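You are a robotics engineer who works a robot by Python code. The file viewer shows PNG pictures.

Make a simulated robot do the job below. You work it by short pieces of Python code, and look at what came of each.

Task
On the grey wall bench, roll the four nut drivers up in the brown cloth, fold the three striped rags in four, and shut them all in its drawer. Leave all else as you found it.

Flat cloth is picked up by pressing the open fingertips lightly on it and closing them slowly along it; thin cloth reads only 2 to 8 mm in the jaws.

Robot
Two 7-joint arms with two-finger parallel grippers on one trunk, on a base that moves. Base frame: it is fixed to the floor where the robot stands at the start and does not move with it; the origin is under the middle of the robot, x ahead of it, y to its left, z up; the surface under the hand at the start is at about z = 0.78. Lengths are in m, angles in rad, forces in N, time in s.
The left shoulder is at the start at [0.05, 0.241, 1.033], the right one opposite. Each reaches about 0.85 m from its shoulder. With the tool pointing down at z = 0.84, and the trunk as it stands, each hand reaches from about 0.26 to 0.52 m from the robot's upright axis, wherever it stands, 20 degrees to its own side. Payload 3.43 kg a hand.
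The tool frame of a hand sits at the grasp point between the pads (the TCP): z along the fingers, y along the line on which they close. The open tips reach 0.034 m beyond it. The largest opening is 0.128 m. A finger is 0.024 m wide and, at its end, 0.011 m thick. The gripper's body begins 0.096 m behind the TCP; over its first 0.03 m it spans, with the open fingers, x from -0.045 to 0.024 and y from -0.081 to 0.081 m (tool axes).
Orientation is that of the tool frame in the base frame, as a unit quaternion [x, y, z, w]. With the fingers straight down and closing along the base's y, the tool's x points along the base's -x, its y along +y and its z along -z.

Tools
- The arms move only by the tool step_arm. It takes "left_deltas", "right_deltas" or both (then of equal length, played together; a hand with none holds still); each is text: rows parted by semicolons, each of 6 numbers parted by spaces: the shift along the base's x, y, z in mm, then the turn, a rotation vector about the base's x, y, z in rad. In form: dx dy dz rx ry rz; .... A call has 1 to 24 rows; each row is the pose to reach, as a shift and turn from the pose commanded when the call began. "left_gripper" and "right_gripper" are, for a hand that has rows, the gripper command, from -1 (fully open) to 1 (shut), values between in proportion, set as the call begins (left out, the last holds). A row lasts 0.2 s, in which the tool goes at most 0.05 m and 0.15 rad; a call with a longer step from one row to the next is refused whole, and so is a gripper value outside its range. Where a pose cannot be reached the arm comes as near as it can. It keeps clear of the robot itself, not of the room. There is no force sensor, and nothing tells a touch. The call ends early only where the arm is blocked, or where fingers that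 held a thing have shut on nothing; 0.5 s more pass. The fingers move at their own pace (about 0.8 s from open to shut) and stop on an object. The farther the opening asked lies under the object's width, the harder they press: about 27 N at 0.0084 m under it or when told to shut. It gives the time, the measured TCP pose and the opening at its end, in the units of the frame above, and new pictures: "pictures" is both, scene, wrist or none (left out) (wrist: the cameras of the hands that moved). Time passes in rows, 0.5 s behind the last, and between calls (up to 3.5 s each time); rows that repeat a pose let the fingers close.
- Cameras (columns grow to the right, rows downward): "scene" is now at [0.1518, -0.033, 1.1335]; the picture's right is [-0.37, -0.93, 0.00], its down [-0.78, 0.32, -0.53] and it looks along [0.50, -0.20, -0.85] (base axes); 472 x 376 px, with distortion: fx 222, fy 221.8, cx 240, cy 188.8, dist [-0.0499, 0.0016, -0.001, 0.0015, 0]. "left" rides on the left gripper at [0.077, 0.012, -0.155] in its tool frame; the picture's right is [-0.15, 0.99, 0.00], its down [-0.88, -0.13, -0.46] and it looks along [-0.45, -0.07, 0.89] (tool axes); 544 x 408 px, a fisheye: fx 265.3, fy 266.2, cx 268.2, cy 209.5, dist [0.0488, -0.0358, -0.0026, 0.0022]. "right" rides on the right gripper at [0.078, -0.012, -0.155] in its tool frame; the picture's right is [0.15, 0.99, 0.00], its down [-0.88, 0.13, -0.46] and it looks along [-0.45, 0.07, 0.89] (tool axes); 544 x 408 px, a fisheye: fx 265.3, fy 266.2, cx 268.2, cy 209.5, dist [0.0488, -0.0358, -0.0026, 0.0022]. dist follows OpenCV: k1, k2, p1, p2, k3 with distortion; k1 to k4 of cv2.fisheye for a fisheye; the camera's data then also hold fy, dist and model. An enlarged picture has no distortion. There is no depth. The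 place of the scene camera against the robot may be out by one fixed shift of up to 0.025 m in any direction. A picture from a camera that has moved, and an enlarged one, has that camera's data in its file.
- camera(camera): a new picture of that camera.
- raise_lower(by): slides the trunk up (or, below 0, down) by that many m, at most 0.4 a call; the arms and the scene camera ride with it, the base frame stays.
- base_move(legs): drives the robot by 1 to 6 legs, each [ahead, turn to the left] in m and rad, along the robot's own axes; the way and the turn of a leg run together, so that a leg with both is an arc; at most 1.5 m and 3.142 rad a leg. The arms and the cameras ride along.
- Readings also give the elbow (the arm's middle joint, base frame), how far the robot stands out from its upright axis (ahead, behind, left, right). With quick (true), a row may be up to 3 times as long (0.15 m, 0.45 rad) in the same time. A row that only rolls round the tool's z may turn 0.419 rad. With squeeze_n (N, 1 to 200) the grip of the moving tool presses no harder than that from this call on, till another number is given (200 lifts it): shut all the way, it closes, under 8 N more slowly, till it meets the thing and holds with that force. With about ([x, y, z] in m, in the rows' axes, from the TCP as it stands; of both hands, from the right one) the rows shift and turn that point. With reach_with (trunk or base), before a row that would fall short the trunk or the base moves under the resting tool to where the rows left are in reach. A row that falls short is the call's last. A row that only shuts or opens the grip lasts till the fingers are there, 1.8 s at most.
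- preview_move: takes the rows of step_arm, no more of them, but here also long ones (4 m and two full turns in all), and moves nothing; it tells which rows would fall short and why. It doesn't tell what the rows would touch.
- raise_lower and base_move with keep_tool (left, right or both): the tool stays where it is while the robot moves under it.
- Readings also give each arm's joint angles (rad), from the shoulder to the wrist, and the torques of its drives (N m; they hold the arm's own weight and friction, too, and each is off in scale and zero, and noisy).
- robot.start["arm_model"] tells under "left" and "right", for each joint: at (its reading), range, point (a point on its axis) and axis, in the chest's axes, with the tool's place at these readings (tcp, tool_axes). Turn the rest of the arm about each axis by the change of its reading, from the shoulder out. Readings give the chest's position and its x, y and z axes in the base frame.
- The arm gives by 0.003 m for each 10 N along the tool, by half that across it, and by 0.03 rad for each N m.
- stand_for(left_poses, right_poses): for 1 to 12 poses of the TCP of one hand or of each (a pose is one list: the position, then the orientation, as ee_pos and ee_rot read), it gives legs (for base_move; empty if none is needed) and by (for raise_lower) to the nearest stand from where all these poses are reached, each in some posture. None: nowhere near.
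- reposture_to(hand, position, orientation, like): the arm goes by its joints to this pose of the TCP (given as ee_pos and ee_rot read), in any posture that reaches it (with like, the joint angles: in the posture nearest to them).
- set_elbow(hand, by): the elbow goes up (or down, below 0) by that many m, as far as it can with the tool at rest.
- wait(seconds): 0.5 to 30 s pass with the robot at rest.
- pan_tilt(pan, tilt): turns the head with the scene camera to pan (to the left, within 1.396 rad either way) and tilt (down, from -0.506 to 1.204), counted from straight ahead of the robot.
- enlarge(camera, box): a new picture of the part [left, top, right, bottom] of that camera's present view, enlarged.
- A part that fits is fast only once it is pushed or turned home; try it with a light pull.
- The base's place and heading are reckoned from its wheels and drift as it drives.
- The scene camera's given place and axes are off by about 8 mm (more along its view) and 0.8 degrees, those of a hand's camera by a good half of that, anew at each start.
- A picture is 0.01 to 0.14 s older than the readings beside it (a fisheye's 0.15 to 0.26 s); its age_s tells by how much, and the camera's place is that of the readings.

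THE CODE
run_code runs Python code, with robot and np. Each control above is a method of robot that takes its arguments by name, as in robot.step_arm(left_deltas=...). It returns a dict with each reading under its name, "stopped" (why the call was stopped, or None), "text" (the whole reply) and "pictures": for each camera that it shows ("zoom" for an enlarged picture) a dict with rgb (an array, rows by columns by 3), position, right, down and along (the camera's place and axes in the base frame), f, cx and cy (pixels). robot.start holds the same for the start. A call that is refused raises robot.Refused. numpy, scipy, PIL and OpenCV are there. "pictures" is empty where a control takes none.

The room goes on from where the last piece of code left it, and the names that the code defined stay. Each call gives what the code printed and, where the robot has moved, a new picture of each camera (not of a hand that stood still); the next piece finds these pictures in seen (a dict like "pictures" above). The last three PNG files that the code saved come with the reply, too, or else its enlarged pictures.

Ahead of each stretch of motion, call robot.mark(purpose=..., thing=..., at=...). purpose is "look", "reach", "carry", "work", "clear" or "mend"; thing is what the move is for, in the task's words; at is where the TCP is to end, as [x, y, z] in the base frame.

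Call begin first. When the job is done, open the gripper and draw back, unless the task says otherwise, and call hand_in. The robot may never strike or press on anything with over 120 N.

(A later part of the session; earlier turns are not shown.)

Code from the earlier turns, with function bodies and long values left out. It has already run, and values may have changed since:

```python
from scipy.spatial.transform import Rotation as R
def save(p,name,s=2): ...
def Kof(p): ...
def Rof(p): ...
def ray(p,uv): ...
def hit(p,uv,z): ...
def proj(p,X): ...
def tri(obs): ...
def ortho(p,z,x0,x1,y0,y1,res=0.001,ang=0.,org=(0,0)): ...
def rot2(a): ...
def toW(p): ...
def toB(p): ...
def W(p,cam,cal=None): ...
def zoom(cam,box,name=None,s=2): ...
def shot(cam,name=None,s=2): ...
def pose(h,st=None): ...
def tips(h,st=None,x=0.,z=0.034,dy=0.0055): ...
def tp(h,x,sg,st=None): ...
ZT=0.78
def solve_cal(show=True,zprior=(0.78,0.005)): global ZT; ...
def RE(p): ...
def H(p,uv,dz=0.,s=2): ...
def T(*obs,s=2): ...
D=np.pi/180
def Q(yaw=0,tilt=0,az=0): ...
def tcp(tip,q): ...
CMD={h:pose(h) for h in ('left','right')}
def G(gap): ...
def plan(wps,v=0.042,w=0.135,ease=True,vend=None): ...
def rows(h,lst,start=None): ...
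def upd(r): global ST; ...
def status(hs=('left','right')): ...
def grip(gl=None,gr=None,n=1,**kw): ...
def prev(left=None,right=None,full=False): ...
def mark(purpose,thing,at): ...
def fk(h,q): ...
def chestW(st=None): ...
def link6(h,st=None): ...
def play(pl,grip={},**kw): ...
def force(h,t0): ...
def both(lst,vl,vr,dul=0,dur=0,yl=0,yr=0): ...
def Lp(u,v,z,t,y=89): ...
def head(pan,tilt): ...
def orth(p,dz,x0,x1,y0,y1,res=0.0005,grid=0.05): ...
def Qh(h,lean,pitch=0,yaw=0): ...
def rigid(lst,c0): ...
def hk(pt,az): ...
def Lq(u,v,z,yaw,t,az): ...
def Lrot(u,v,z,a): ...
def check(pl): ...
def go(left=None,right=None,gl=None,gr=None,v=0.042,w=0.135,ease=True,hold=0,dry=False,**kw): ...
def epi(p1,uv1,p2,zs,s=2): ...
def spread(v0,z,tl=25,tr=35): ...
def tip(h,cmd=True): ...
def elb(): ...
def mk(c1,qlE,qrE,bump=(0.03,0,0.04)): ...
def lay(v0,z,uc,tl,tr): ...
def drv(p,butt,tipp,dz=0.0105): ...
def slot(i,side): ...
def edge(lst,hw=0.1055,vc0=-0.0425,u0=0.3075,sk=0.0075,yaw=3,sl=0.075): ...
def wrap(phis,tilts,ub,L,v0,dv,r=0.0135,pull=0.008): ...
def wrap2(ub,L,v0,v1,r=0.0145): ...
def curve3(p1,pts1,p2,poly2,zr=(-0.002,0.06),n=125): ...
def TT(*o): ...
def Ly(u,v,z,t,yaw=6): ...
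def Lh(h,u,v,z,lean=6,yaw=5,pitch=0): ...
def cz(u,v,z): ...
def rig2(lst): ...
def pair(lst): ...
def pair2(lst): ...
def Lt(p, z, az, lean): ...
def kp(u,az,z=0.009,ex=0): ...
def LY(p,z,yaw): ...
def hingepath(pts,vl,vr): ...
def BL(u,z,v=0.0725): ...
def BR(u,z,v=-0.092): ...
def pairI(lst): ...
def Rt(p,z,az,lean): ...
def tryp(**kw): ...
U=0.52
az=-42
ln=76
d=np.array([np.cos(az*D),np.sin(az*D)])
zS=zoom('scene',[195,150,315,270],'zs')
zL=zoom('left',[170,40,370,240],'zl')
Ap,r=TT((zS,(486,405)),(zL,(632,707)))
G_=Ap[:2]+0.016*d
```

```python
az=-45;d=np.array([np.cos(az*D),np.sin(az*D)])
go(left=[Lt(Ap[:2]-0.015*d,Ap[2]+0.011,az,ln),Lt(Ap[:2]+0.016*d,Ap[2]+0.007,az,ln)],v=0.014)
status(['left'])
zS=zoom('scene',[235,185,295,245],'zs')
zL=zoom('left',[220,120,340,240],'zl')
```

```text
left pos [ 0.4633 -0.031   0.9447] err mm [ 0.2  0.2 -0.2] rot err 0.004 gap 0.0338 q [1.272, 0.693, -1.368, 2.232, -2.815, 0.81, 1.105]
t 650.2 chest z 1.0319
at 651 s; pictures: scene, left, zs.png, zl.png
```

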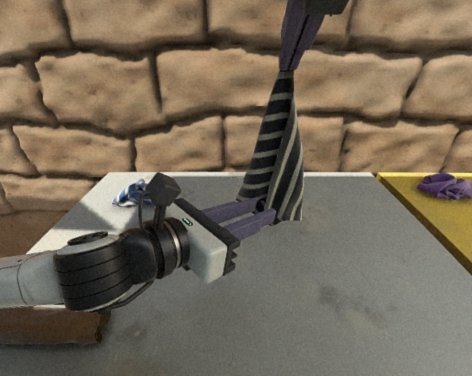

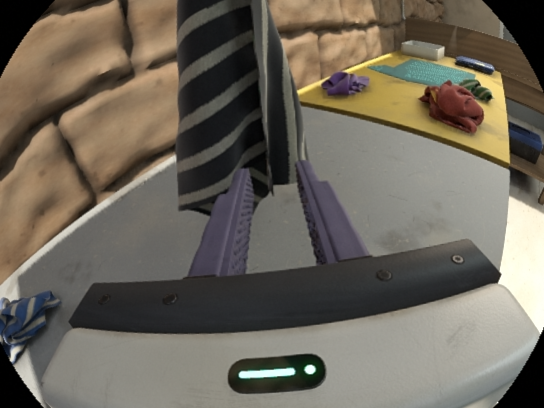

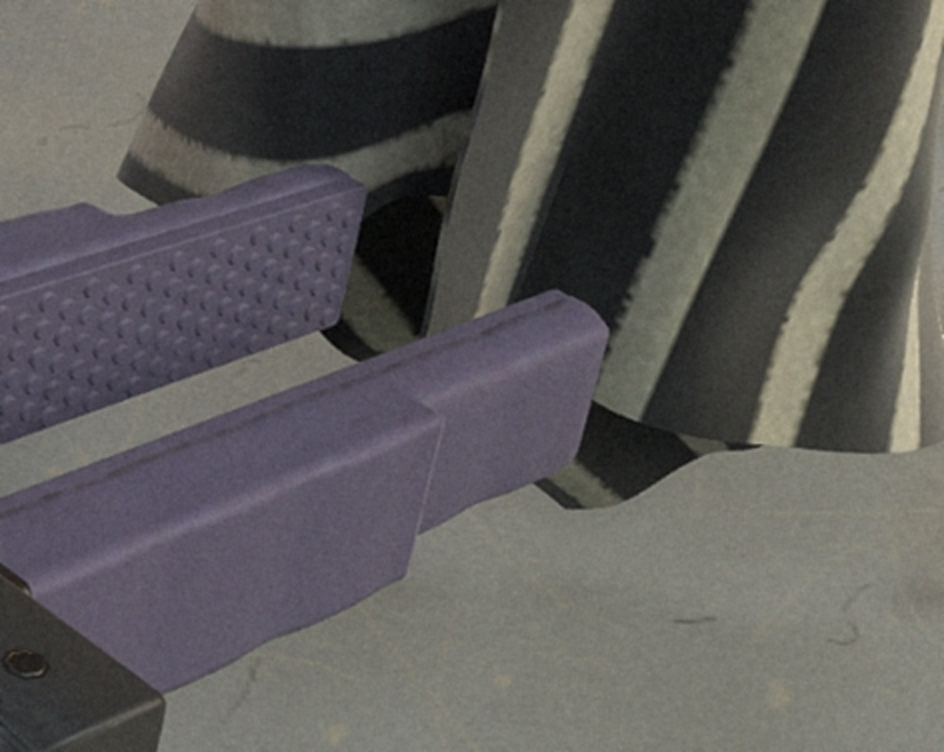

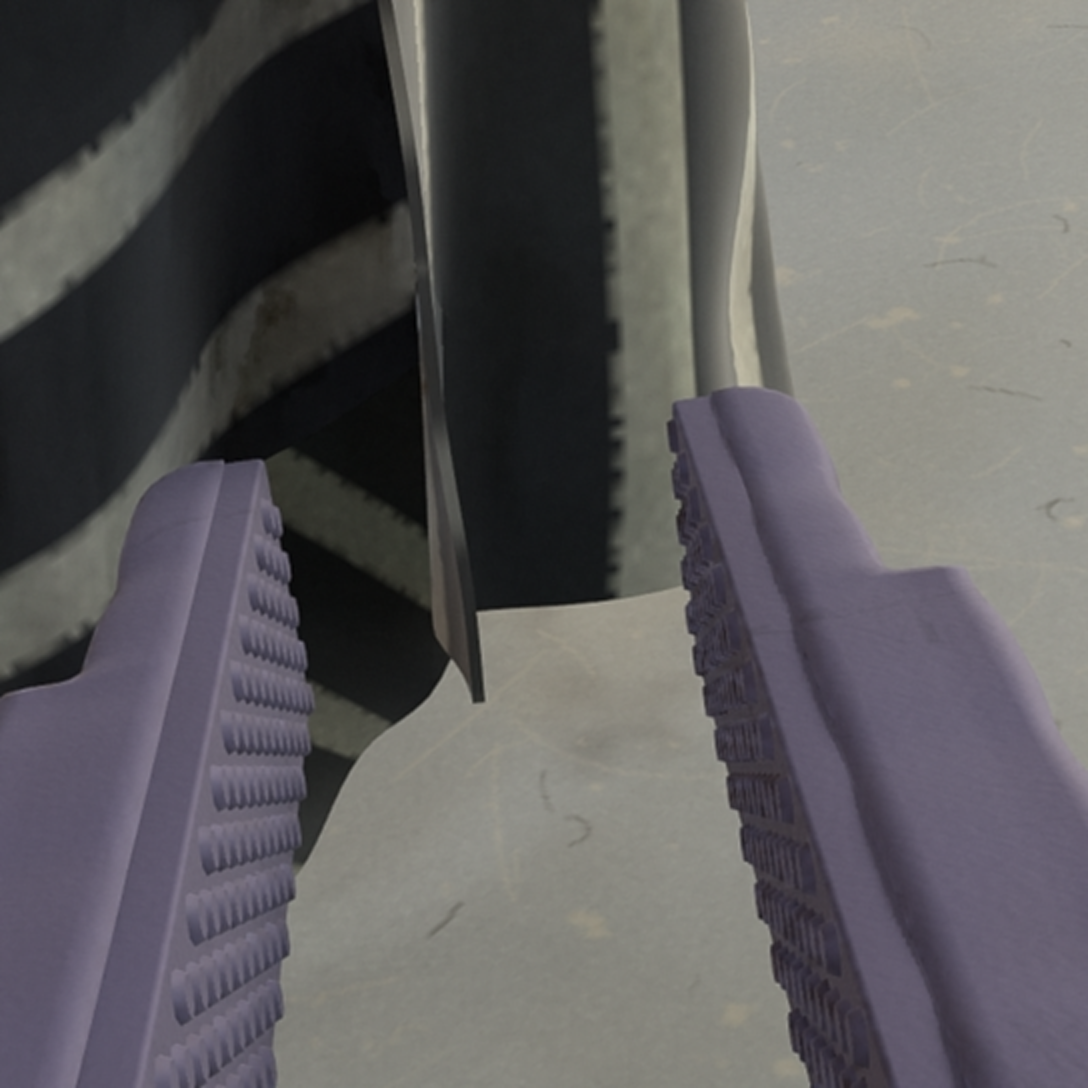

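```python
X=curve3(zL,[(478,700)],zS,[(440,230),(428,310),(418,350),(408,390),(402,415)],zr=(0.13,0.18))
p,q=pose('left');print('in tool',q.inv().apply(X[0]-p))
```

```text
(478, 700) [ 0.4866 -0.0494  0.1425] px 0.4 sens 5.5 px/mm
in tool [-0.0157 -0.0035  0.0343]
at 651 s; pictures: none, as the robot has not moved
```

```python
X=curve3(zS,[(475,90),(452,180),(437,250),(426,330)],zL,[(383,0),(403,130),(420,270),(440,440),(465,580),(478,700)],zr=(0.13,0.21),n=200)
print('hem in tool',[np.round(q.inv().apply(x-p),4).tolist() for x in X])
for z in (0.14,0.145,0.15,0.155): x=H(zL,(478,700),z).ravel();print(z,np.round(x-[0,0,ZT],4),np.round(q.inv().apply(x-p),4))
print('far fingertip corner',TT((zS,(364,183)),(zL,(263,461))), np.round(p+q.apply([0.012,-0.017,0.034])-[0,0,ZT],4))
```

```text
(475, 90) [ 0.4924 -0.057   0.1911] px 1.9 sens 8.5 px/mm
(452, 180) [ 0.4905 -0.0543  0.177 ] px 1.8 sens 9.8 px/mm
(437, 250) [ 0.4895 -0.0526  0.1654] px 1.5 sens 11.0 px/mm
(426, 330) [ 0.4883 -0.0516  0.1517] px 1.5 sens 12.5 px/mm
hem in tool [[0.0337, -0.0023, 0.0317], [0.0193, -0.0028, 0.032], [0.0076, -0.0033, 0.033], [-0.0061, -0.0032, 0.0348]]
0.14 [ 0.4889 -0.0514  0.14  ] [-0.0174 -0.0037  0.038 ]
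0.145 [ 0.4842 -0.0473  0.145 ] [-0.0141 -0.0033  0.0307]
0.15 [ 0.4796 -0.0431  0.15  ] [-0.0107 -0.003   0.0234]
0.155 [ 0.4749 -0.0389  0.155 ] [-0.0074 -0.0027  0.0161]
far fingertip corner (array([ 0.5015, -0.0427,  0.168 ]), array([0.8, 0.8])) [ 0.5007 -0.0445  0.1695]
at 651 s; pictures: none, as the robot has not moved
```

```python
p,q=CMD['left']
go(left=[(p+q.apply([-0.008,-0.003,0.0165]),q)],v=0.008)
mark('work','black striped rag',(CMD['left'][0]))
grip(gl=0,squeeze_n=200)
status(['left'])
zL=zoom('left',[200,100,360,260],'zl')
zS=zoom('scene',[235,185,315,255],'zs')
```

```text
left pos [ 0.4757 -0.0388  0.9326] err mm [ 0.5  0.2 -0.5] rot err 0.004 gap 0.0018 q [1.246, 0.66, -1.374, 2.173, -2.845, 0.78, 1.096]
t 652.9 chest z 1.0319
at 654 s; pictures: scene, left, zl.png, zs.png
```

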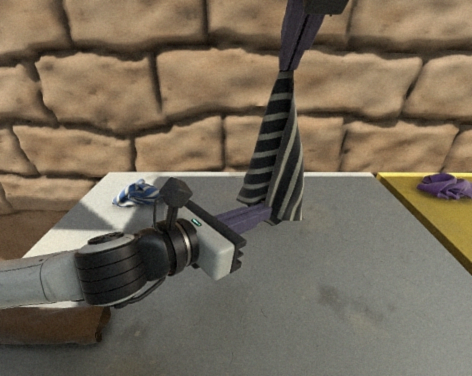

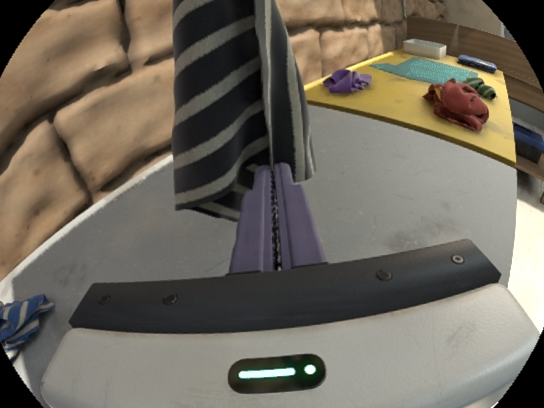

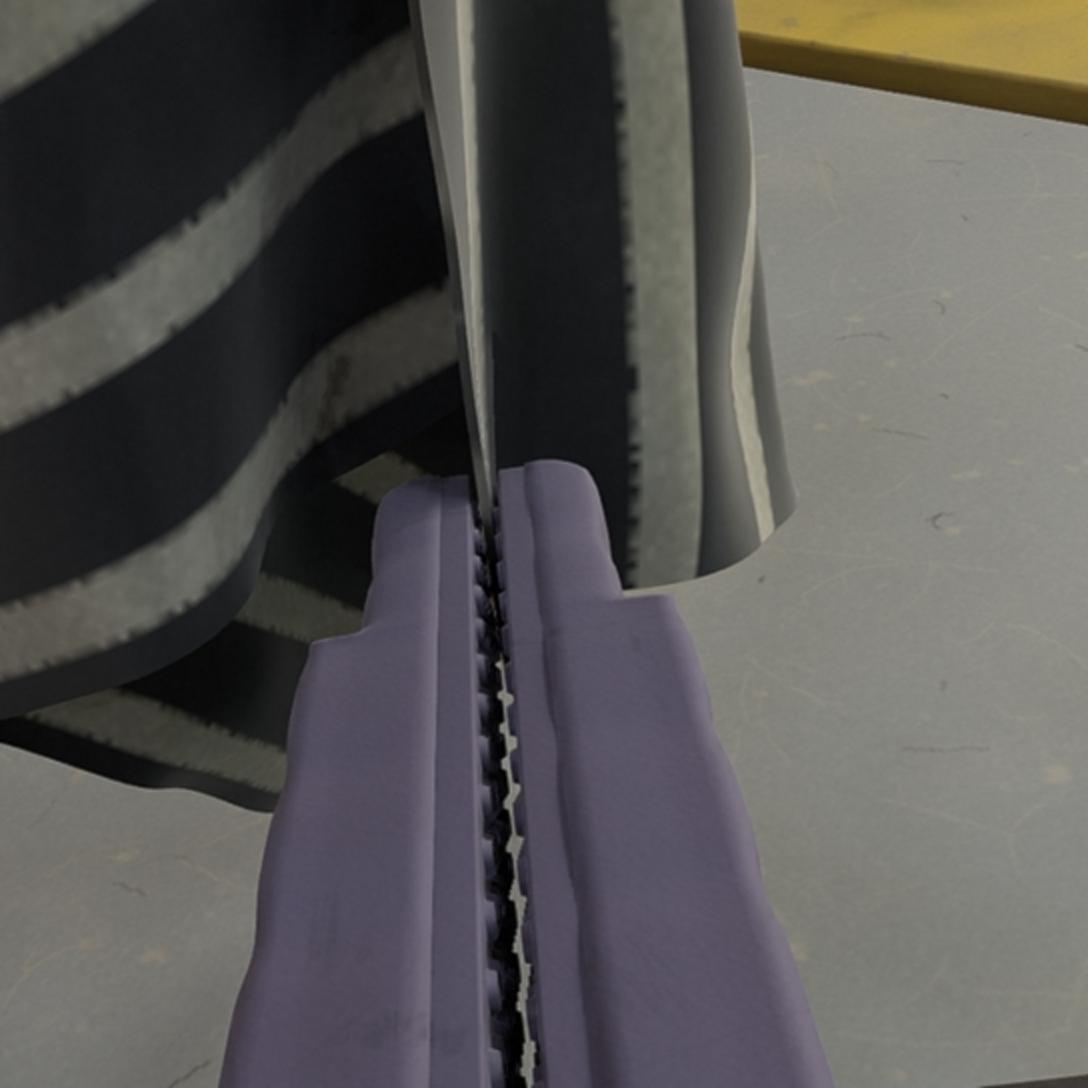

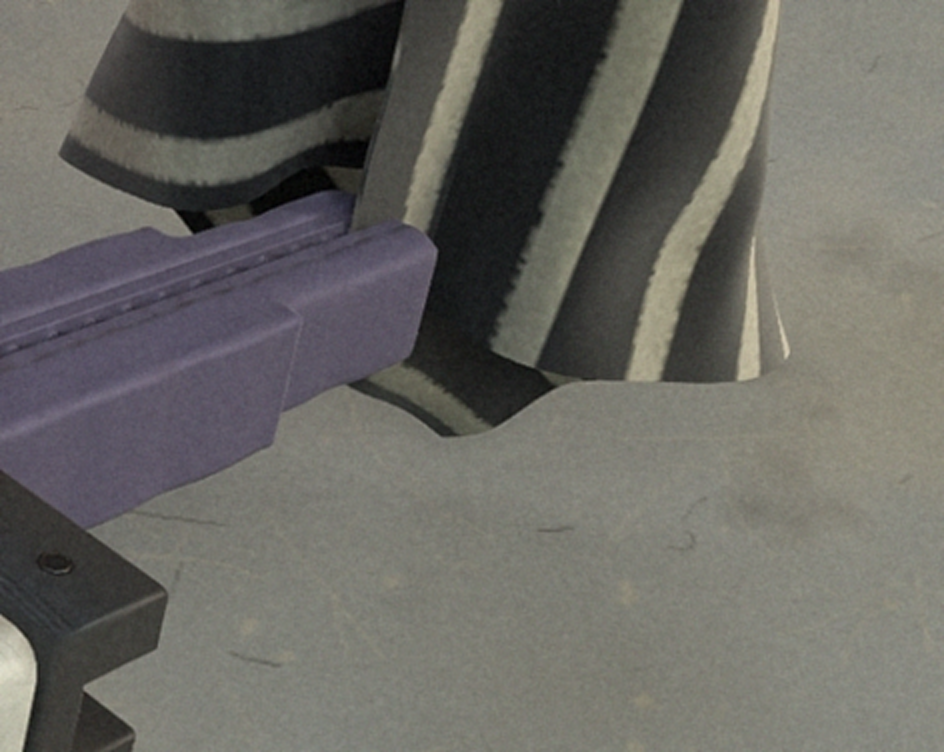

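```python
def FQ(h,lean,pitch): return R.from_euler('x',-lean*D)*Q(0 if h=='left' else -180,pitch,0)
def FP(h,u,v,z,lean,pitch): q=FQ(h,lean,pitch);return (tcp([u,v,ZT+z],q),q)
def fold1(lst,un,uf,dvl=0,dzl=0):  # (v,z,lean,pitchL,pitchR)
    return dict(left=[FP('left',uf,v+dvl,z+dzl,ln,pl) for v,z,ln,pl,pr in lst],right=[FP('right',un,v,z,ln,pr) for v,z,ln,pl,pr in lst])
print(FQ('left',30,0).apply([0,0,1]))
def cat(*ds): return {h:sum([d_[h] for d_ in ds],[]) for h in ds[0]}
S0=dict(left=[Lt((0.50,0.02),0.18,-62,65),Lq(0.54,0.08,0.26,60,45,-55)],right=[Rt((0.46,-0.06),0.39,0,50),Rt((0.39,-0.01),0.35,0,38)])
for un in (0.31,0.33):
    F=fold1([(0.05,0.31,15,28,25),(0.0,0.24,15,25,20),(-0.14,0.13,22,22,15),(-0.07,0.09,25,12,10),(0.0,0.008,25,5,5)],un,un+0.25)
    print(un,tryp(**cat(S0,{h:F[h][:1] for h in F})));print(tryp(**cat(S0,F)))
```

```text
[ 0.    -0.5   -0.866]
0.31 OK
OK
0.33 OK
OK
at 654 s; pictures: scene
```

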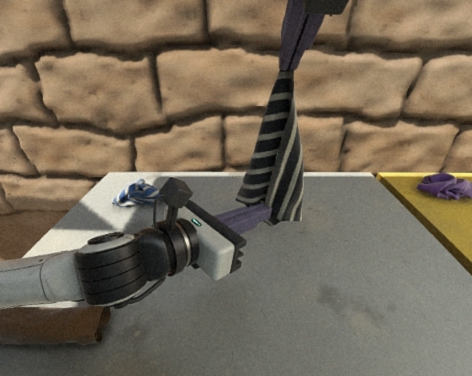

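```python
mark('work','black striped rag',[0.56,0.07,ZT+0.35])
F=fold1([(0.07,0.315,15,28,25)],0.335,0.57)
go(**cat(S0,F),v=0.03,w=0.12)
status();print(elb())
robot.wait(seconds=0.5)
pS=shot('scene','s');pL=shot('left','l');pR=shot('right','r')
```

```text
left pos [0.5547 0.0784 1.1219] err mm [ 0.7  0.6 -0.7] rot err 0.006 gap 0.0018 q [2.161, 0.374, -1.545, 1.199, -1.361, 1.487, -2.192]
right pos [0.321  0.0778 1.1228] err mm [ 0.4 -0.2 -0.5] rot err 0.003 gap 0.0018 q [2.578, -0.188, -1.604, 1.255, -1.038, 1.848, 1.328]
t 659.6 chest z 1.0314
elbows [0.2661 0.3378 1.196 ] [ 0.1826 -0.1614  1.285 ]
None
at 661 s; pictures: scene, right, left, s.png, l.png, r.png
```

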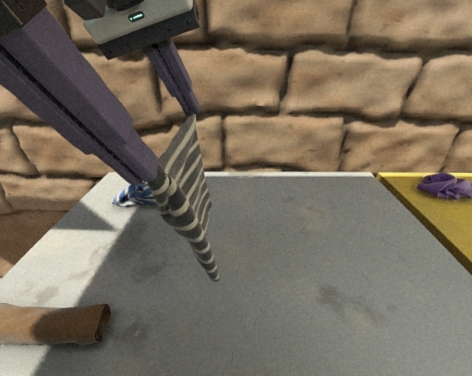

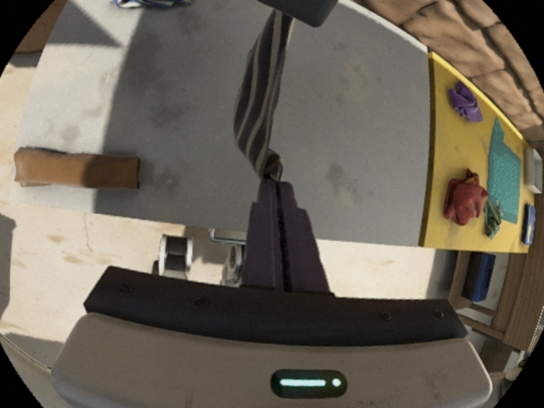

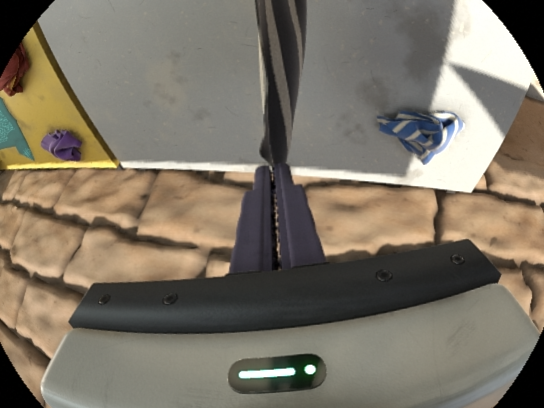

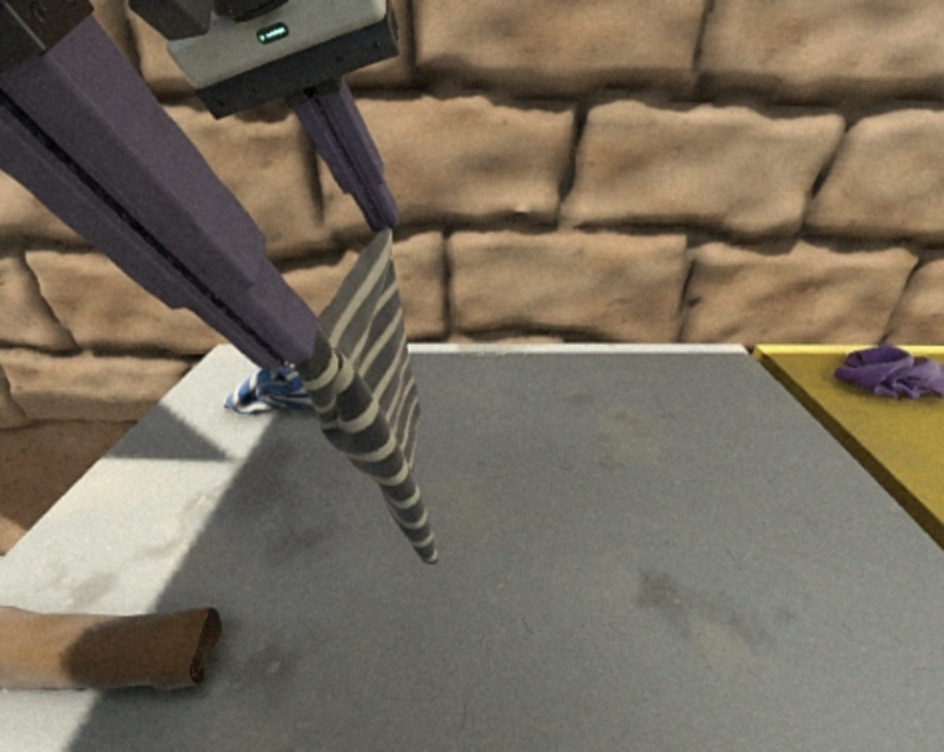

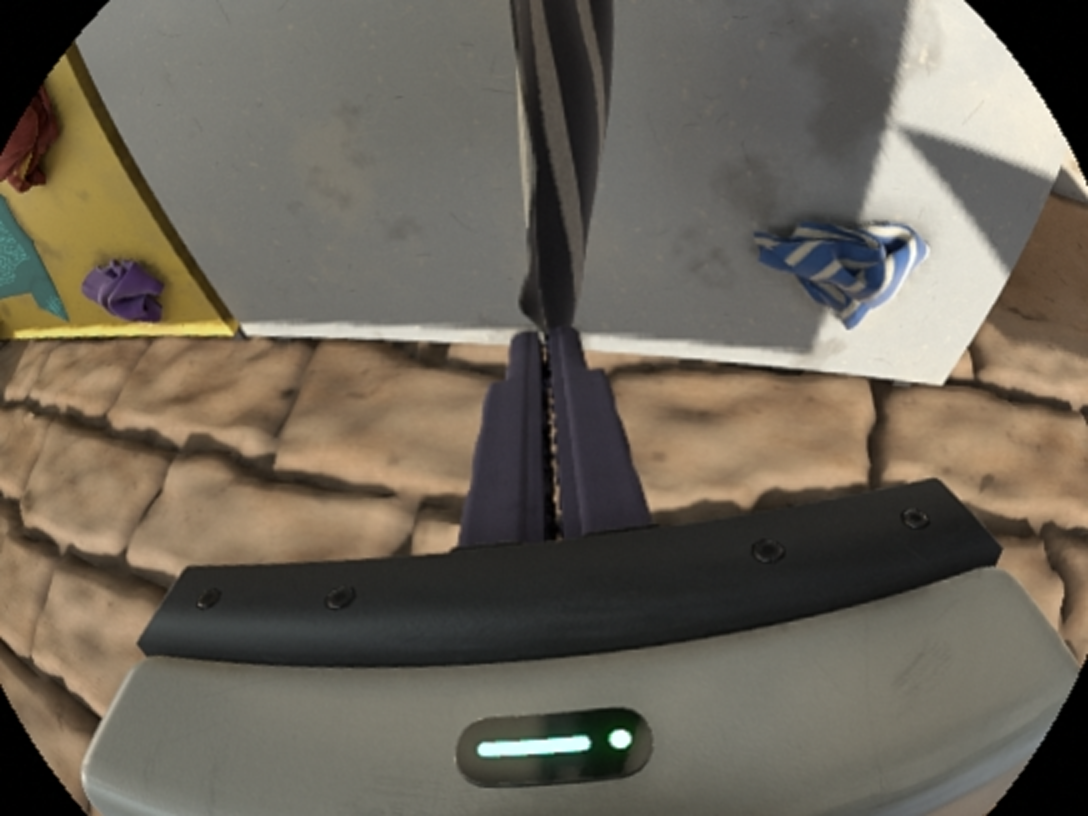

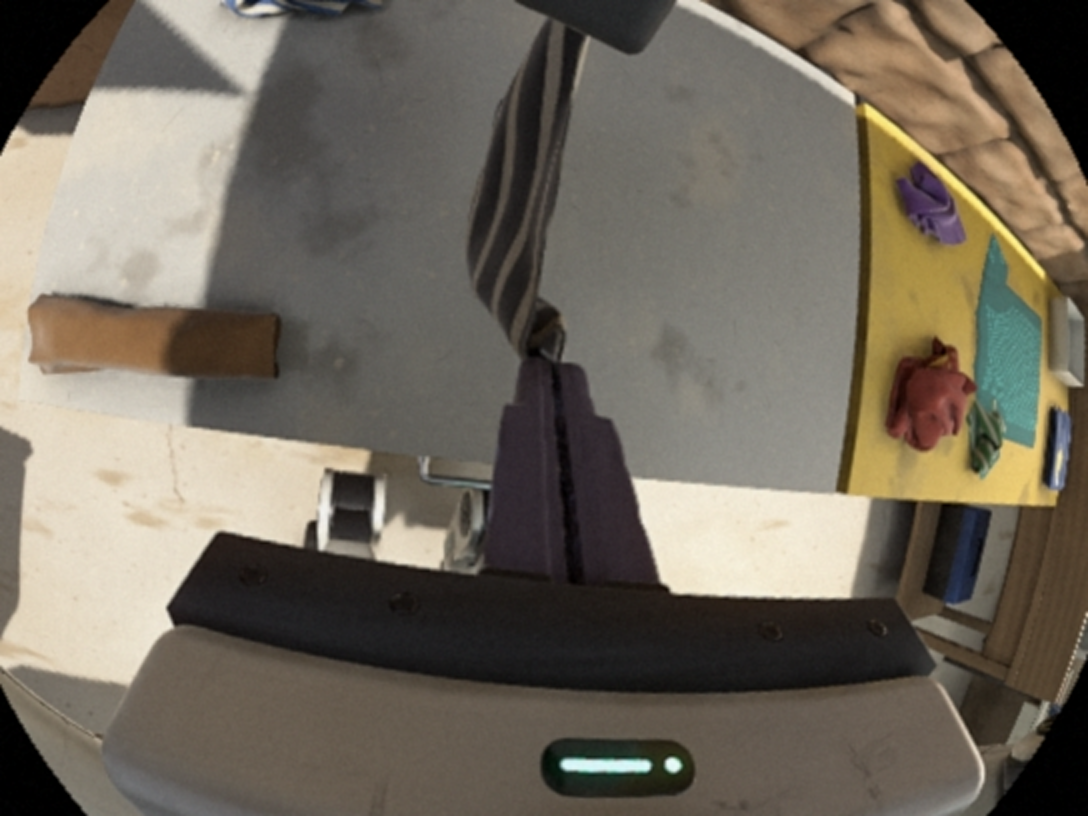

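```python
z1=zoom('right',[230,110,310,200],'z1')
z2=zoom('scene',[130,105,240,290],'z2')
z3=zoom('scene',[135,150,200,225],'z3')
```

```text
at 661 s; pictures: z1.png, z2.png, z3.png
```

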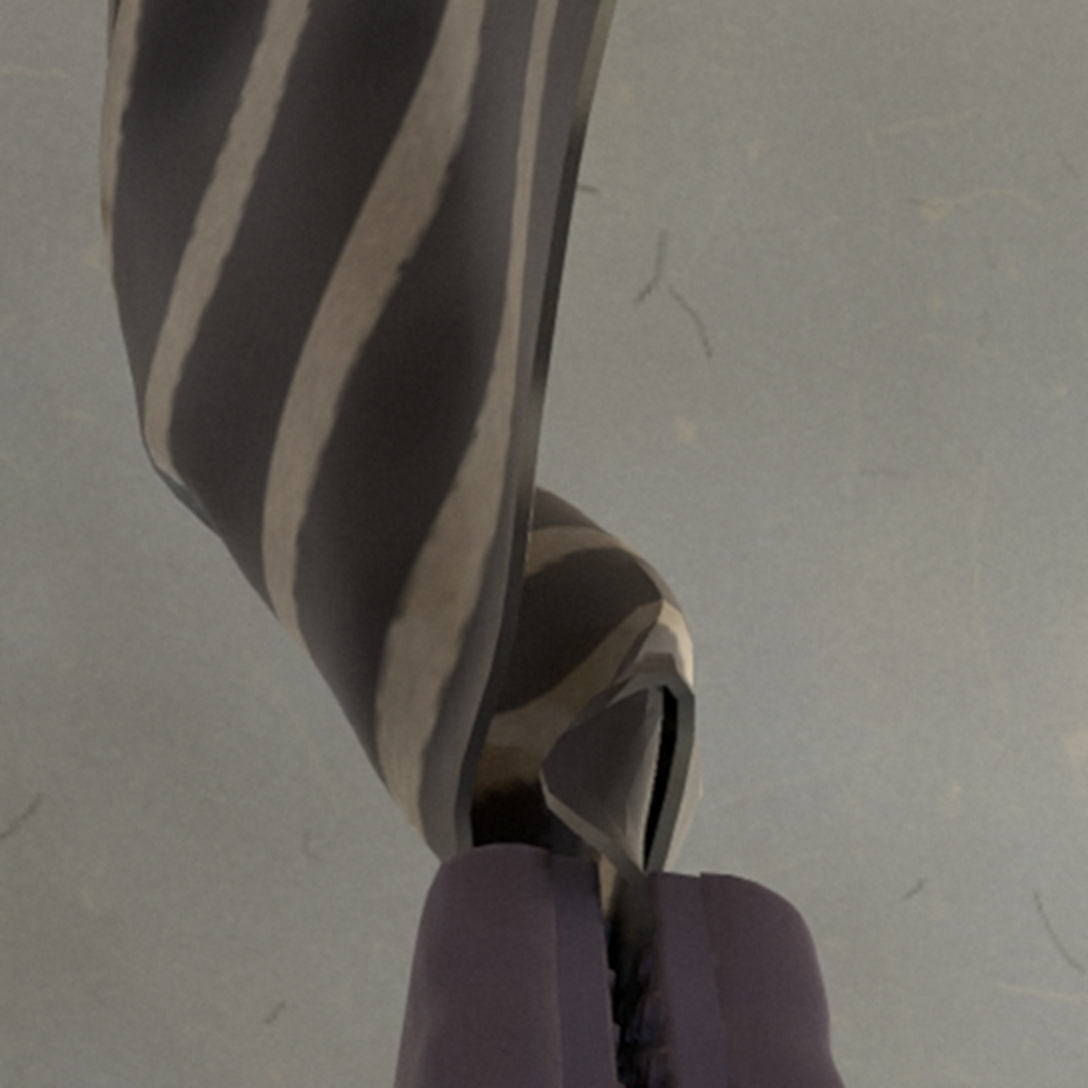

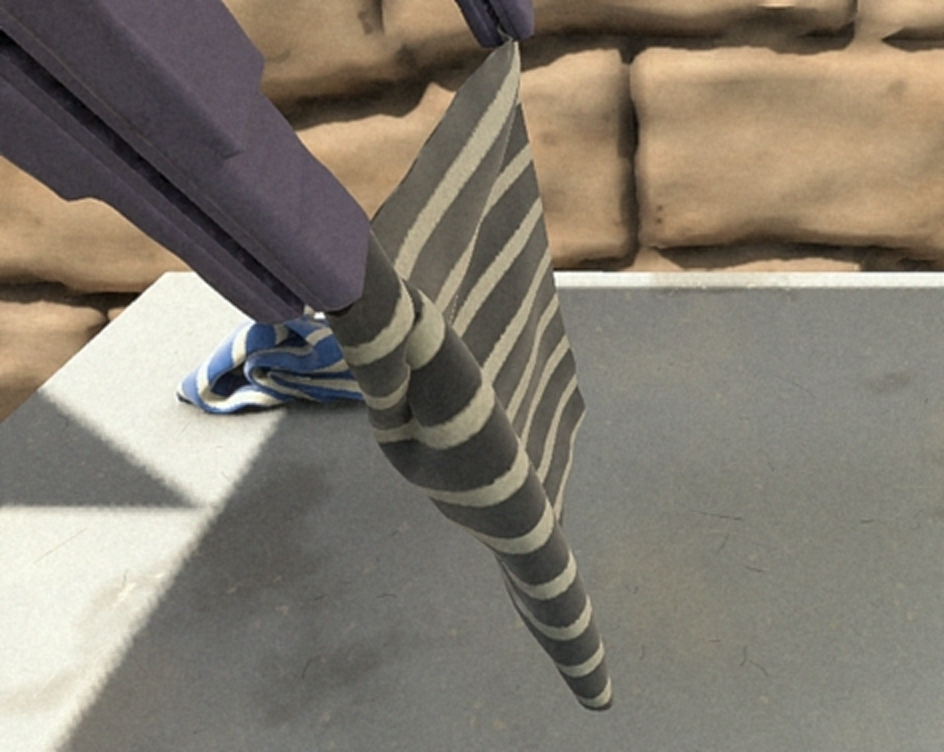

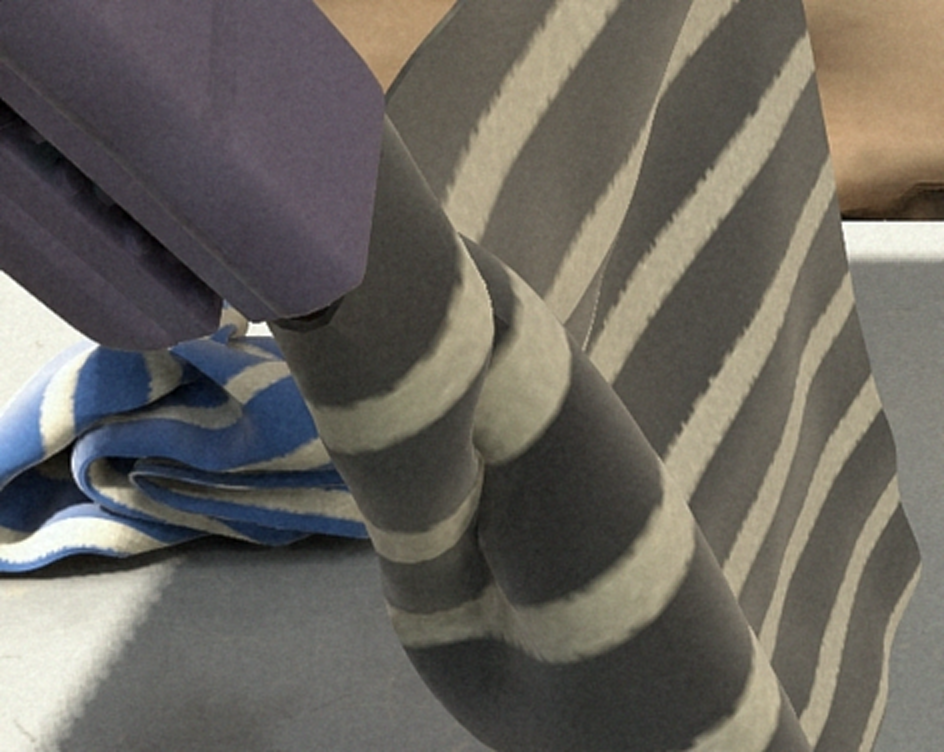

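```python
def GP(u,v,z,yaw,lean=0,pitch=0):  # lean>0: fingers toward -v ; pitch>0: fingers toward +u
    q=R.from_euler('x',-lean*D)*Q(yaw,pitch,0);return (tcp([u,v,ZT+z],q),q)
def swing(lst):
    L=[];Rr=[]
    for (cu,cv),psi,hw,z,yl,yr,ll,lr,pl,pr in lst:
        d=np.array([np.cos(psi*D),np.sin(psi*D)])*hw
        L.append(GP(cu+d[0],cv+d[1],z,yl,ll,pl));Rr.append(GP(cu-d[0],cv-d[1],z,yr,lr,pr))
    return dict(left=L,right=Rr)
SW=[((0.45,0.04),45,0.118,0.315,45,-215,18,0,28,28),((0.45,0.0),90,0.12,0.315,90,-250,15,-12,28,28),((0.45,-0.03),135,0.122,0.315,135,-283,0,-16,25,28),((0.45,-0.06),180,0.124,0.315,180,-310,-12,-15,22,28)]
for k in (2,3,4): print(k,tryp(**swing(SW[:k]),v=0.035))
```

```text
2 OK
3 OK
4 OK
at 661 s; pictures: scene
```

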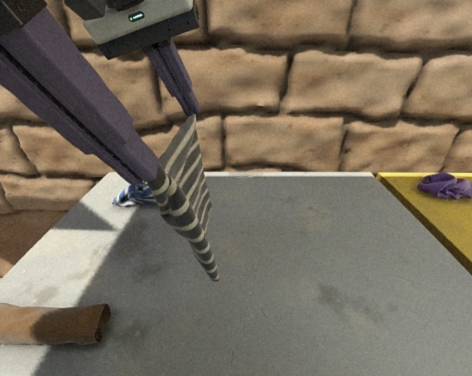

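```python
mark('mend','black striped rag',[0.44,0.125,ZT+0.345])
go(**swing(SW[:2]),v=0.03,w=0.12)
status();print(elb())
pS=shot('scene','s');zL=zoom('left',[170,0,370,200],'zl')
```

```text
left pos [0.4341 0.1281 1.1227] err mm [0.1 0.4 0.1] rot err 0.001 gap 0.0018 q [2.363, 0.707, -1.604, 1.737, -1.21, 1.484, -0.403]
right pos [ 0.434  -0.1269  1.1228] err mm [-0.  -0.6 -0.1] rot err 0.004 gap 0.0018 q [2.539, 0.661, -1.831, 1.724, -1.107, 1.403, 2.327]
t 664.2 chest z 1.0321
elbows [0.1951 0.4294 1.209 ] [ 0.1715 -0.4143  1.241 ]
None
at 665 s; pictures: scene, right, left, s.png, zl.png
```

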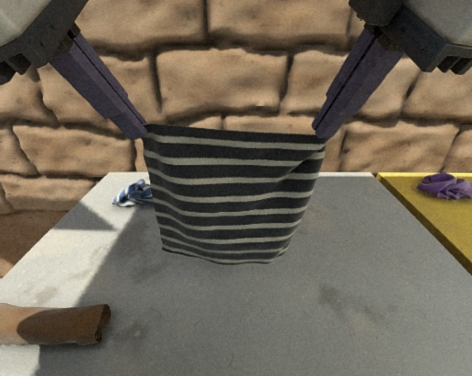

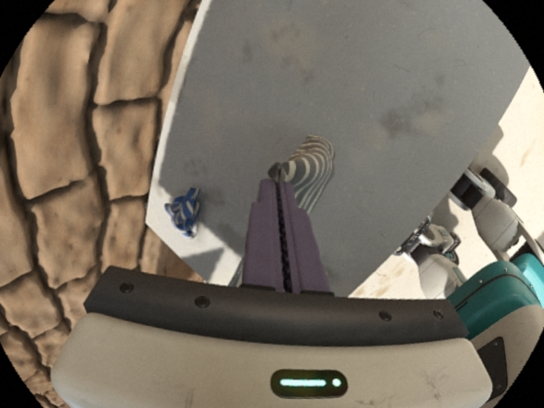

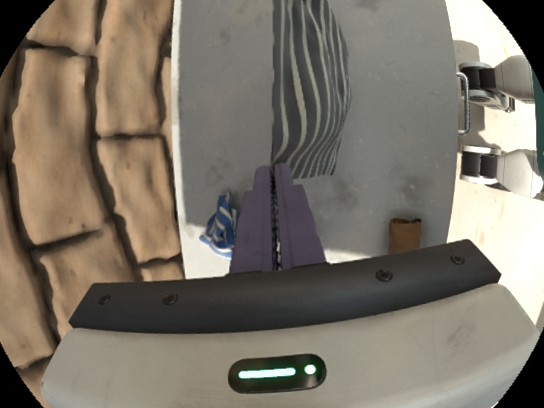

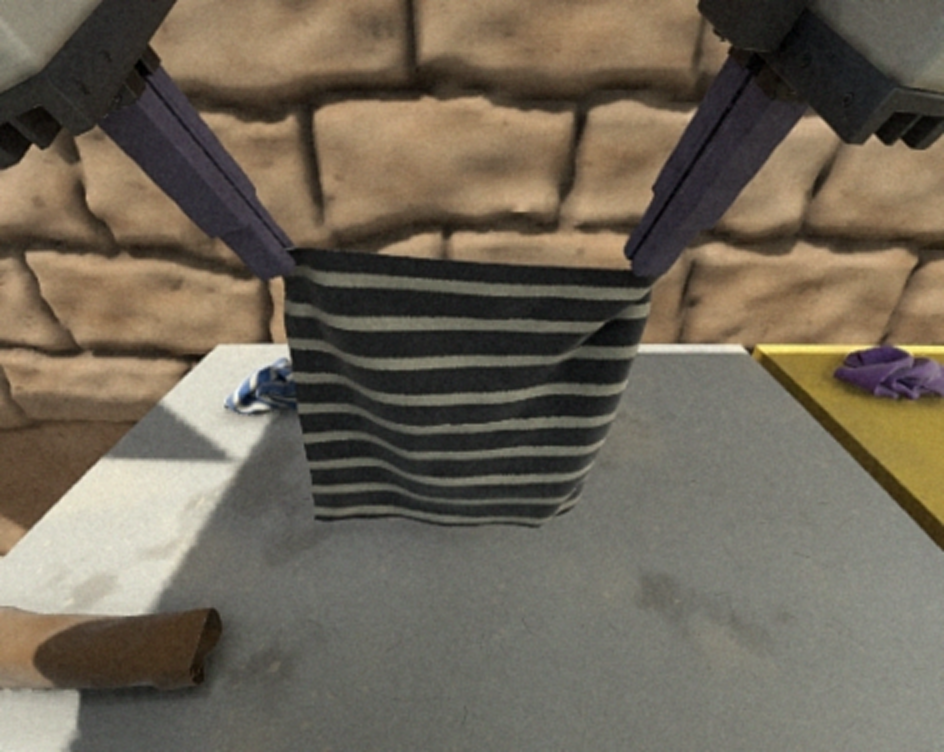

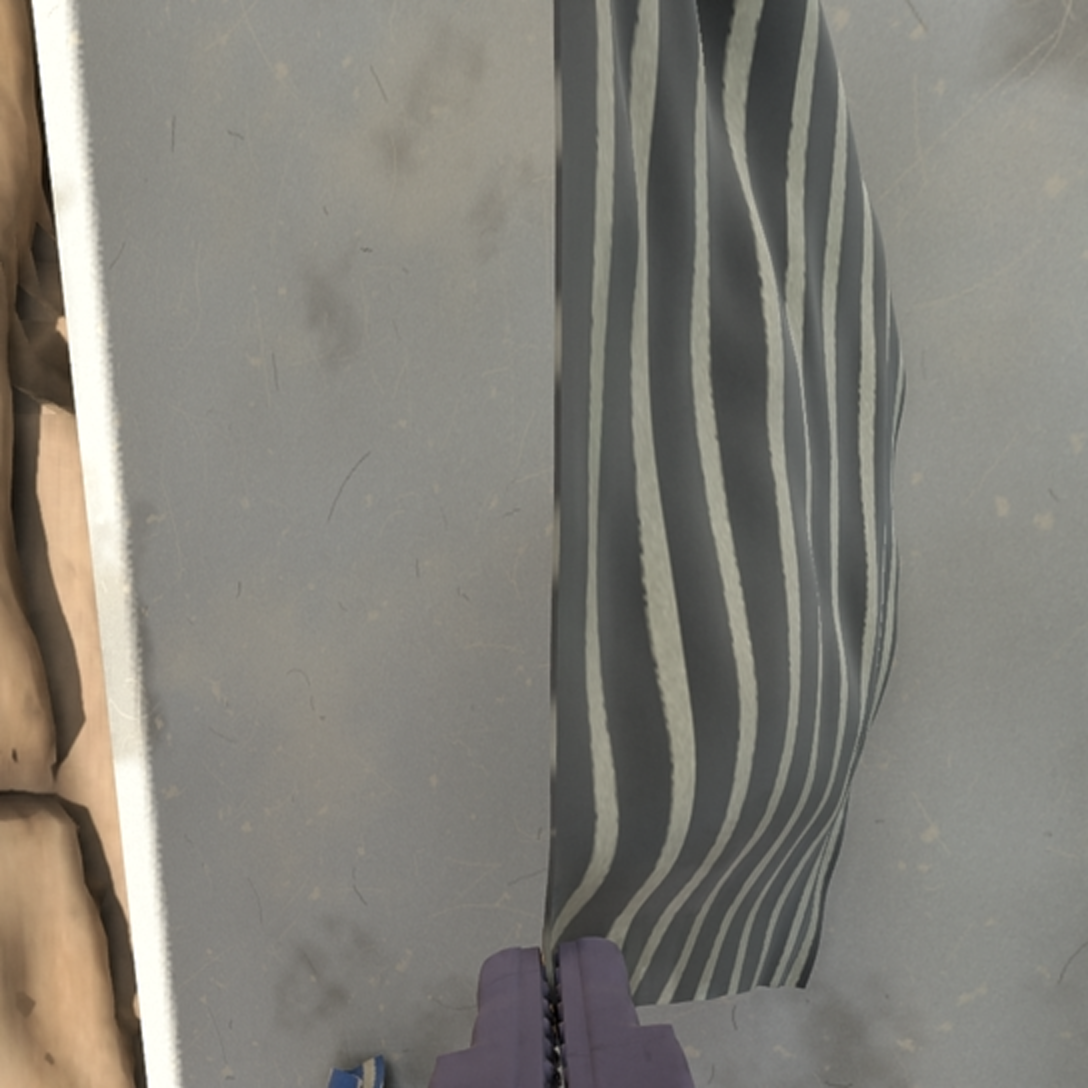

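```python
print('bottom left',TT((pS,(315,518)),(zL,(808,988))))
go(**swing(SW[2:]),v=0.03,w=0.12)
status();print(elb())
robot.wait(seconds=0.5)
zS=zoom('scene',[230,95,370,295],'zs');zL=zoom('left',[170,0,370,200],'zl');zR=zoom('right',[170,0,400,230],'zr')
```

```text
bottom left (array([0.4754, 0.1561, 0.0403]), array([4.5, 4.5]))
left pos [ 0.3131 -0.0666  1.1239] err mm [-0.2 -0.1 -0.5] rot err 0.002 gap 0.0018 q [2.651, -0.138, -1.686, 1.293, -0.895, 1.763, 1.307]
right pos [ 0.5583 -0.0682  1.122 ] err mm [ 0.3 -0.5 -0.6] rot err 0.002 gap 0.0018 q [2.541, 0.227, -2.269, 1.18, -0.707, 1.133, 3.009]
t 668.9 chest z 1.0314
elbows [0.166  0.1808 1.299 ] [ 0.2047 -0.2941  1.276 ]
None
at 671 s; pictures: scene, right, left, zs.png, zl.png, zr.png
```

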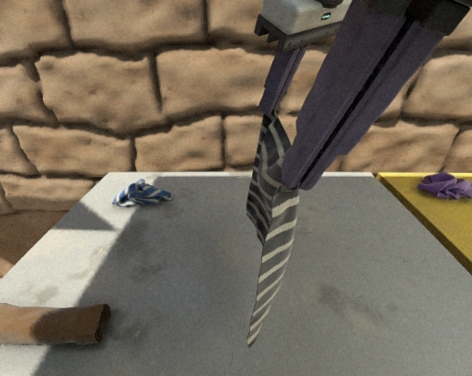

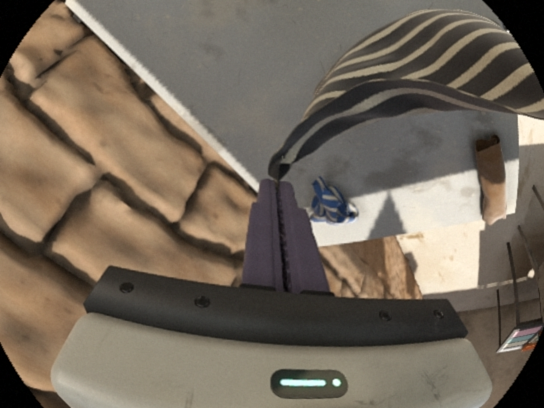

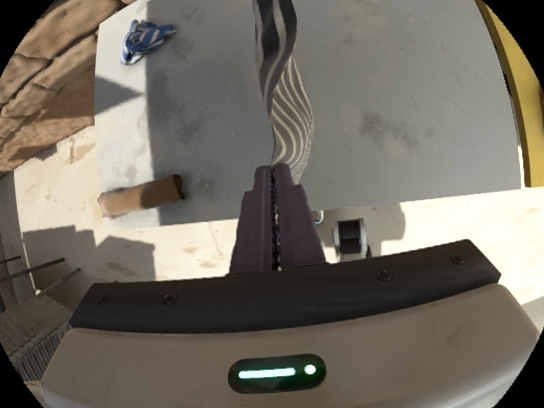

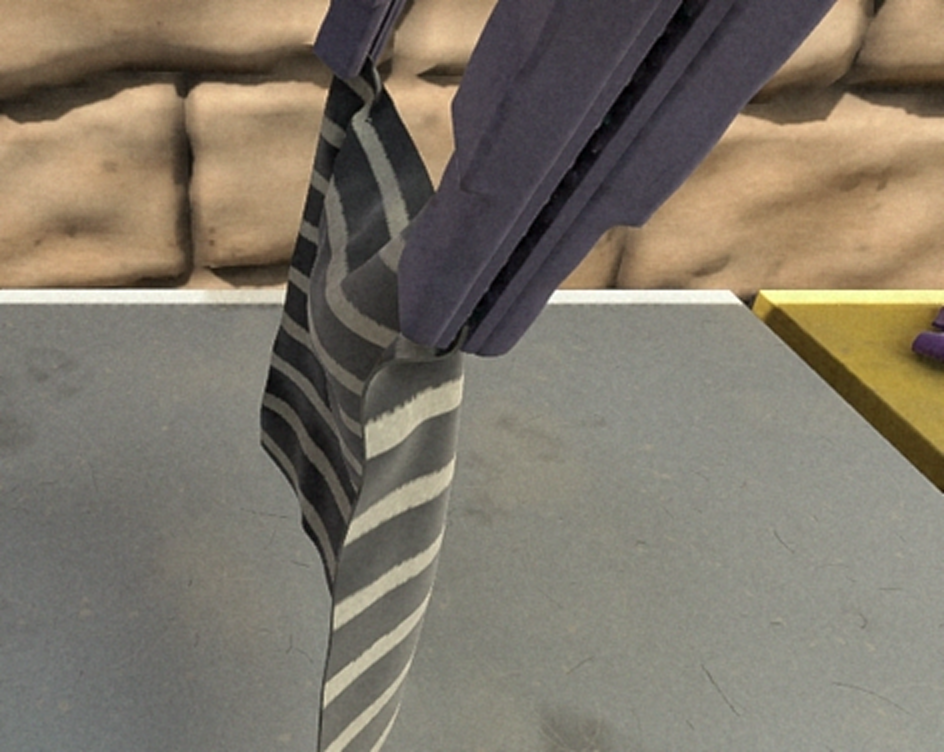

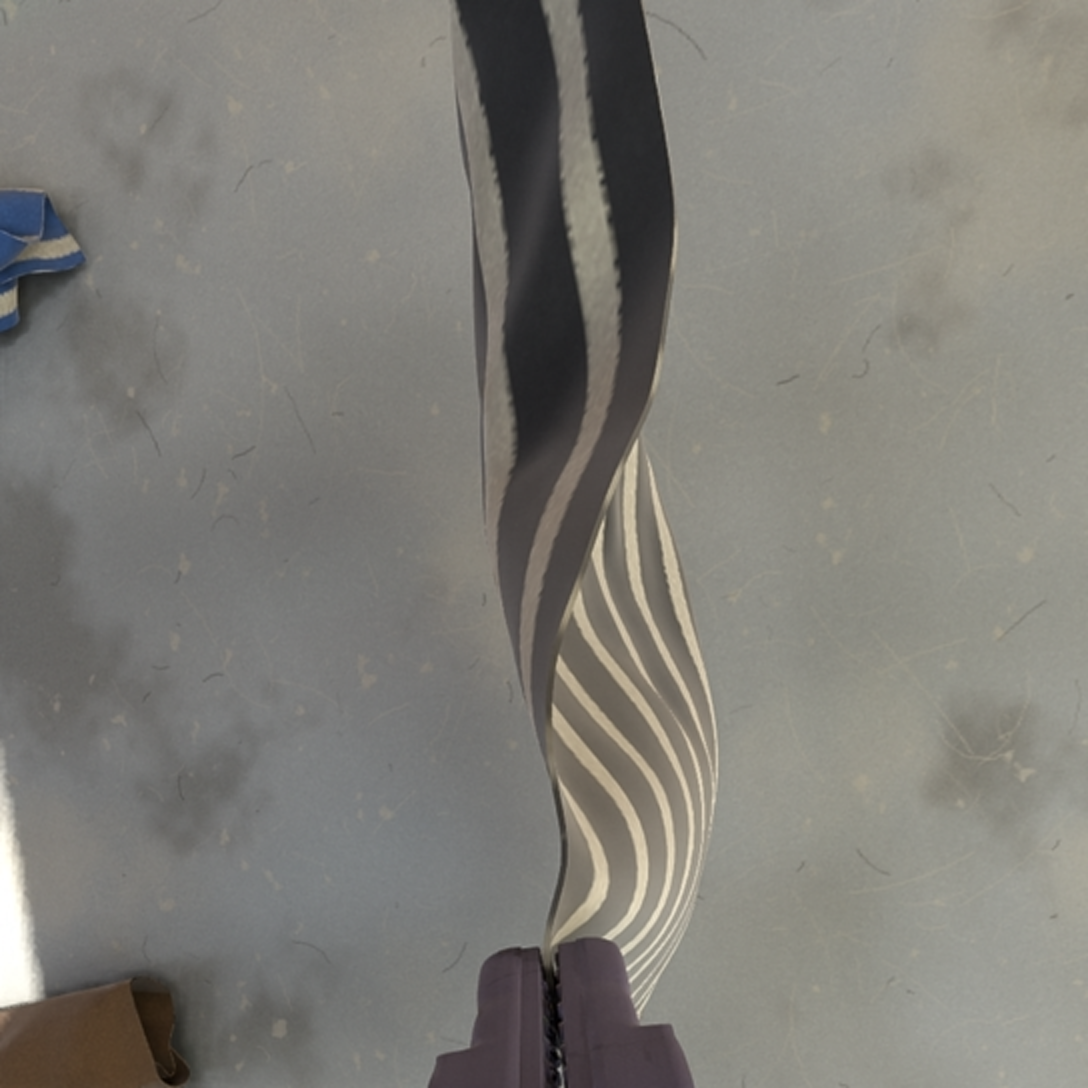

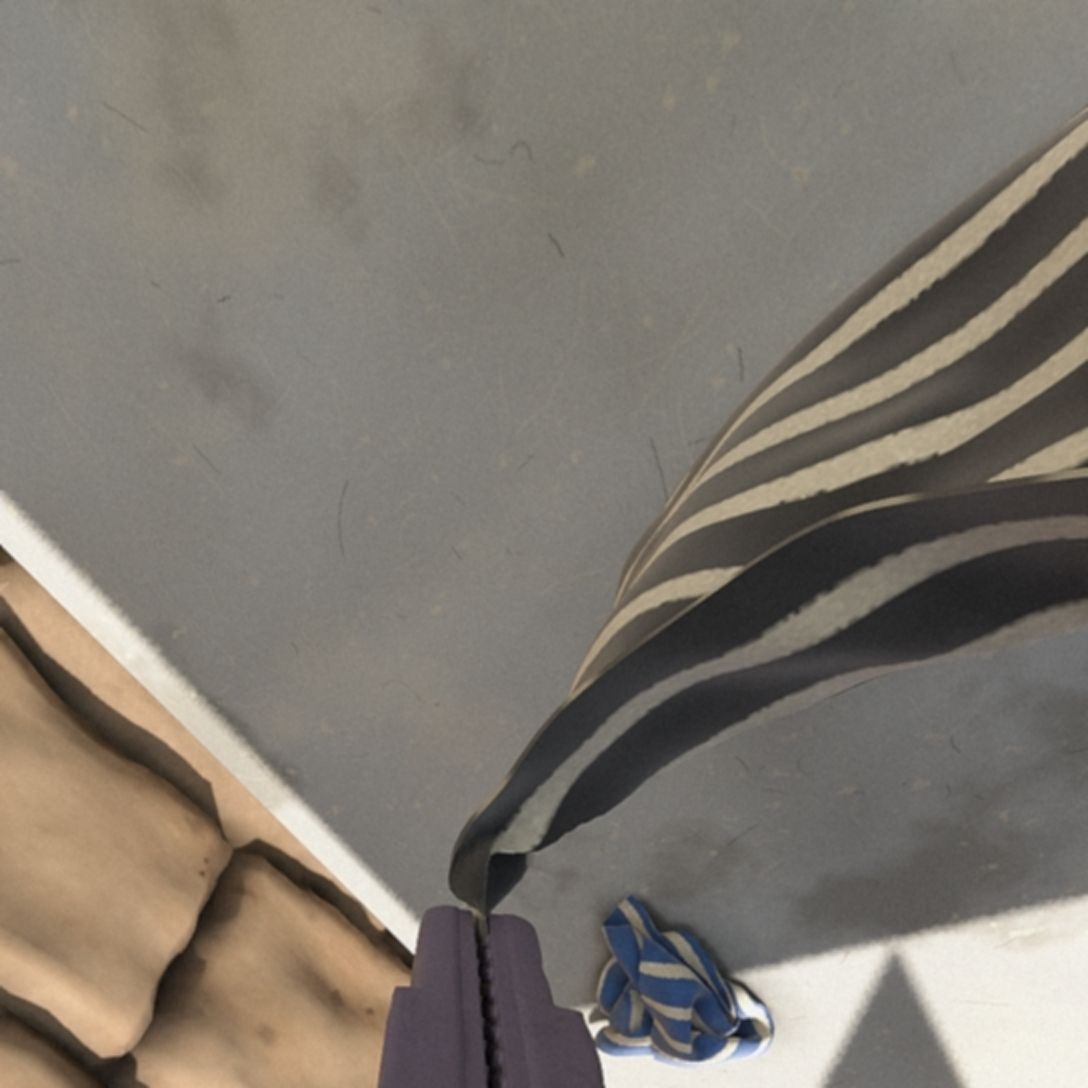

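```python
def foldR(lst,un,uf,yr=-298):  # left near, right far; (v,z,lean,pitchL,pitchR)
    return dict(left=[GP(un,v,z,180,ln,pl) for v,z,ln,pl,pr in lst],right=[GP(uf,v,z,yr,ln,pr) for v,z,ln,pl,pr in lst])
F=foldR([(-0.065,0.29,-12,20,27),(-0.04,0.255,-12,18,26),(0.05,0.19,-17,15,25),(0.135,0.135,-22,13,24)],0.32,0.58)
F2=foldR([(0.07,0.095,-25,10,14),(0.0,0.008,-25,5,6)],0.32,0.58)
print(tryp(**F,v=0.03));print(tryp(**cat(F,F2),v=0.03))
```

```text
OK
OK
at 672 s; pictures: scene
```

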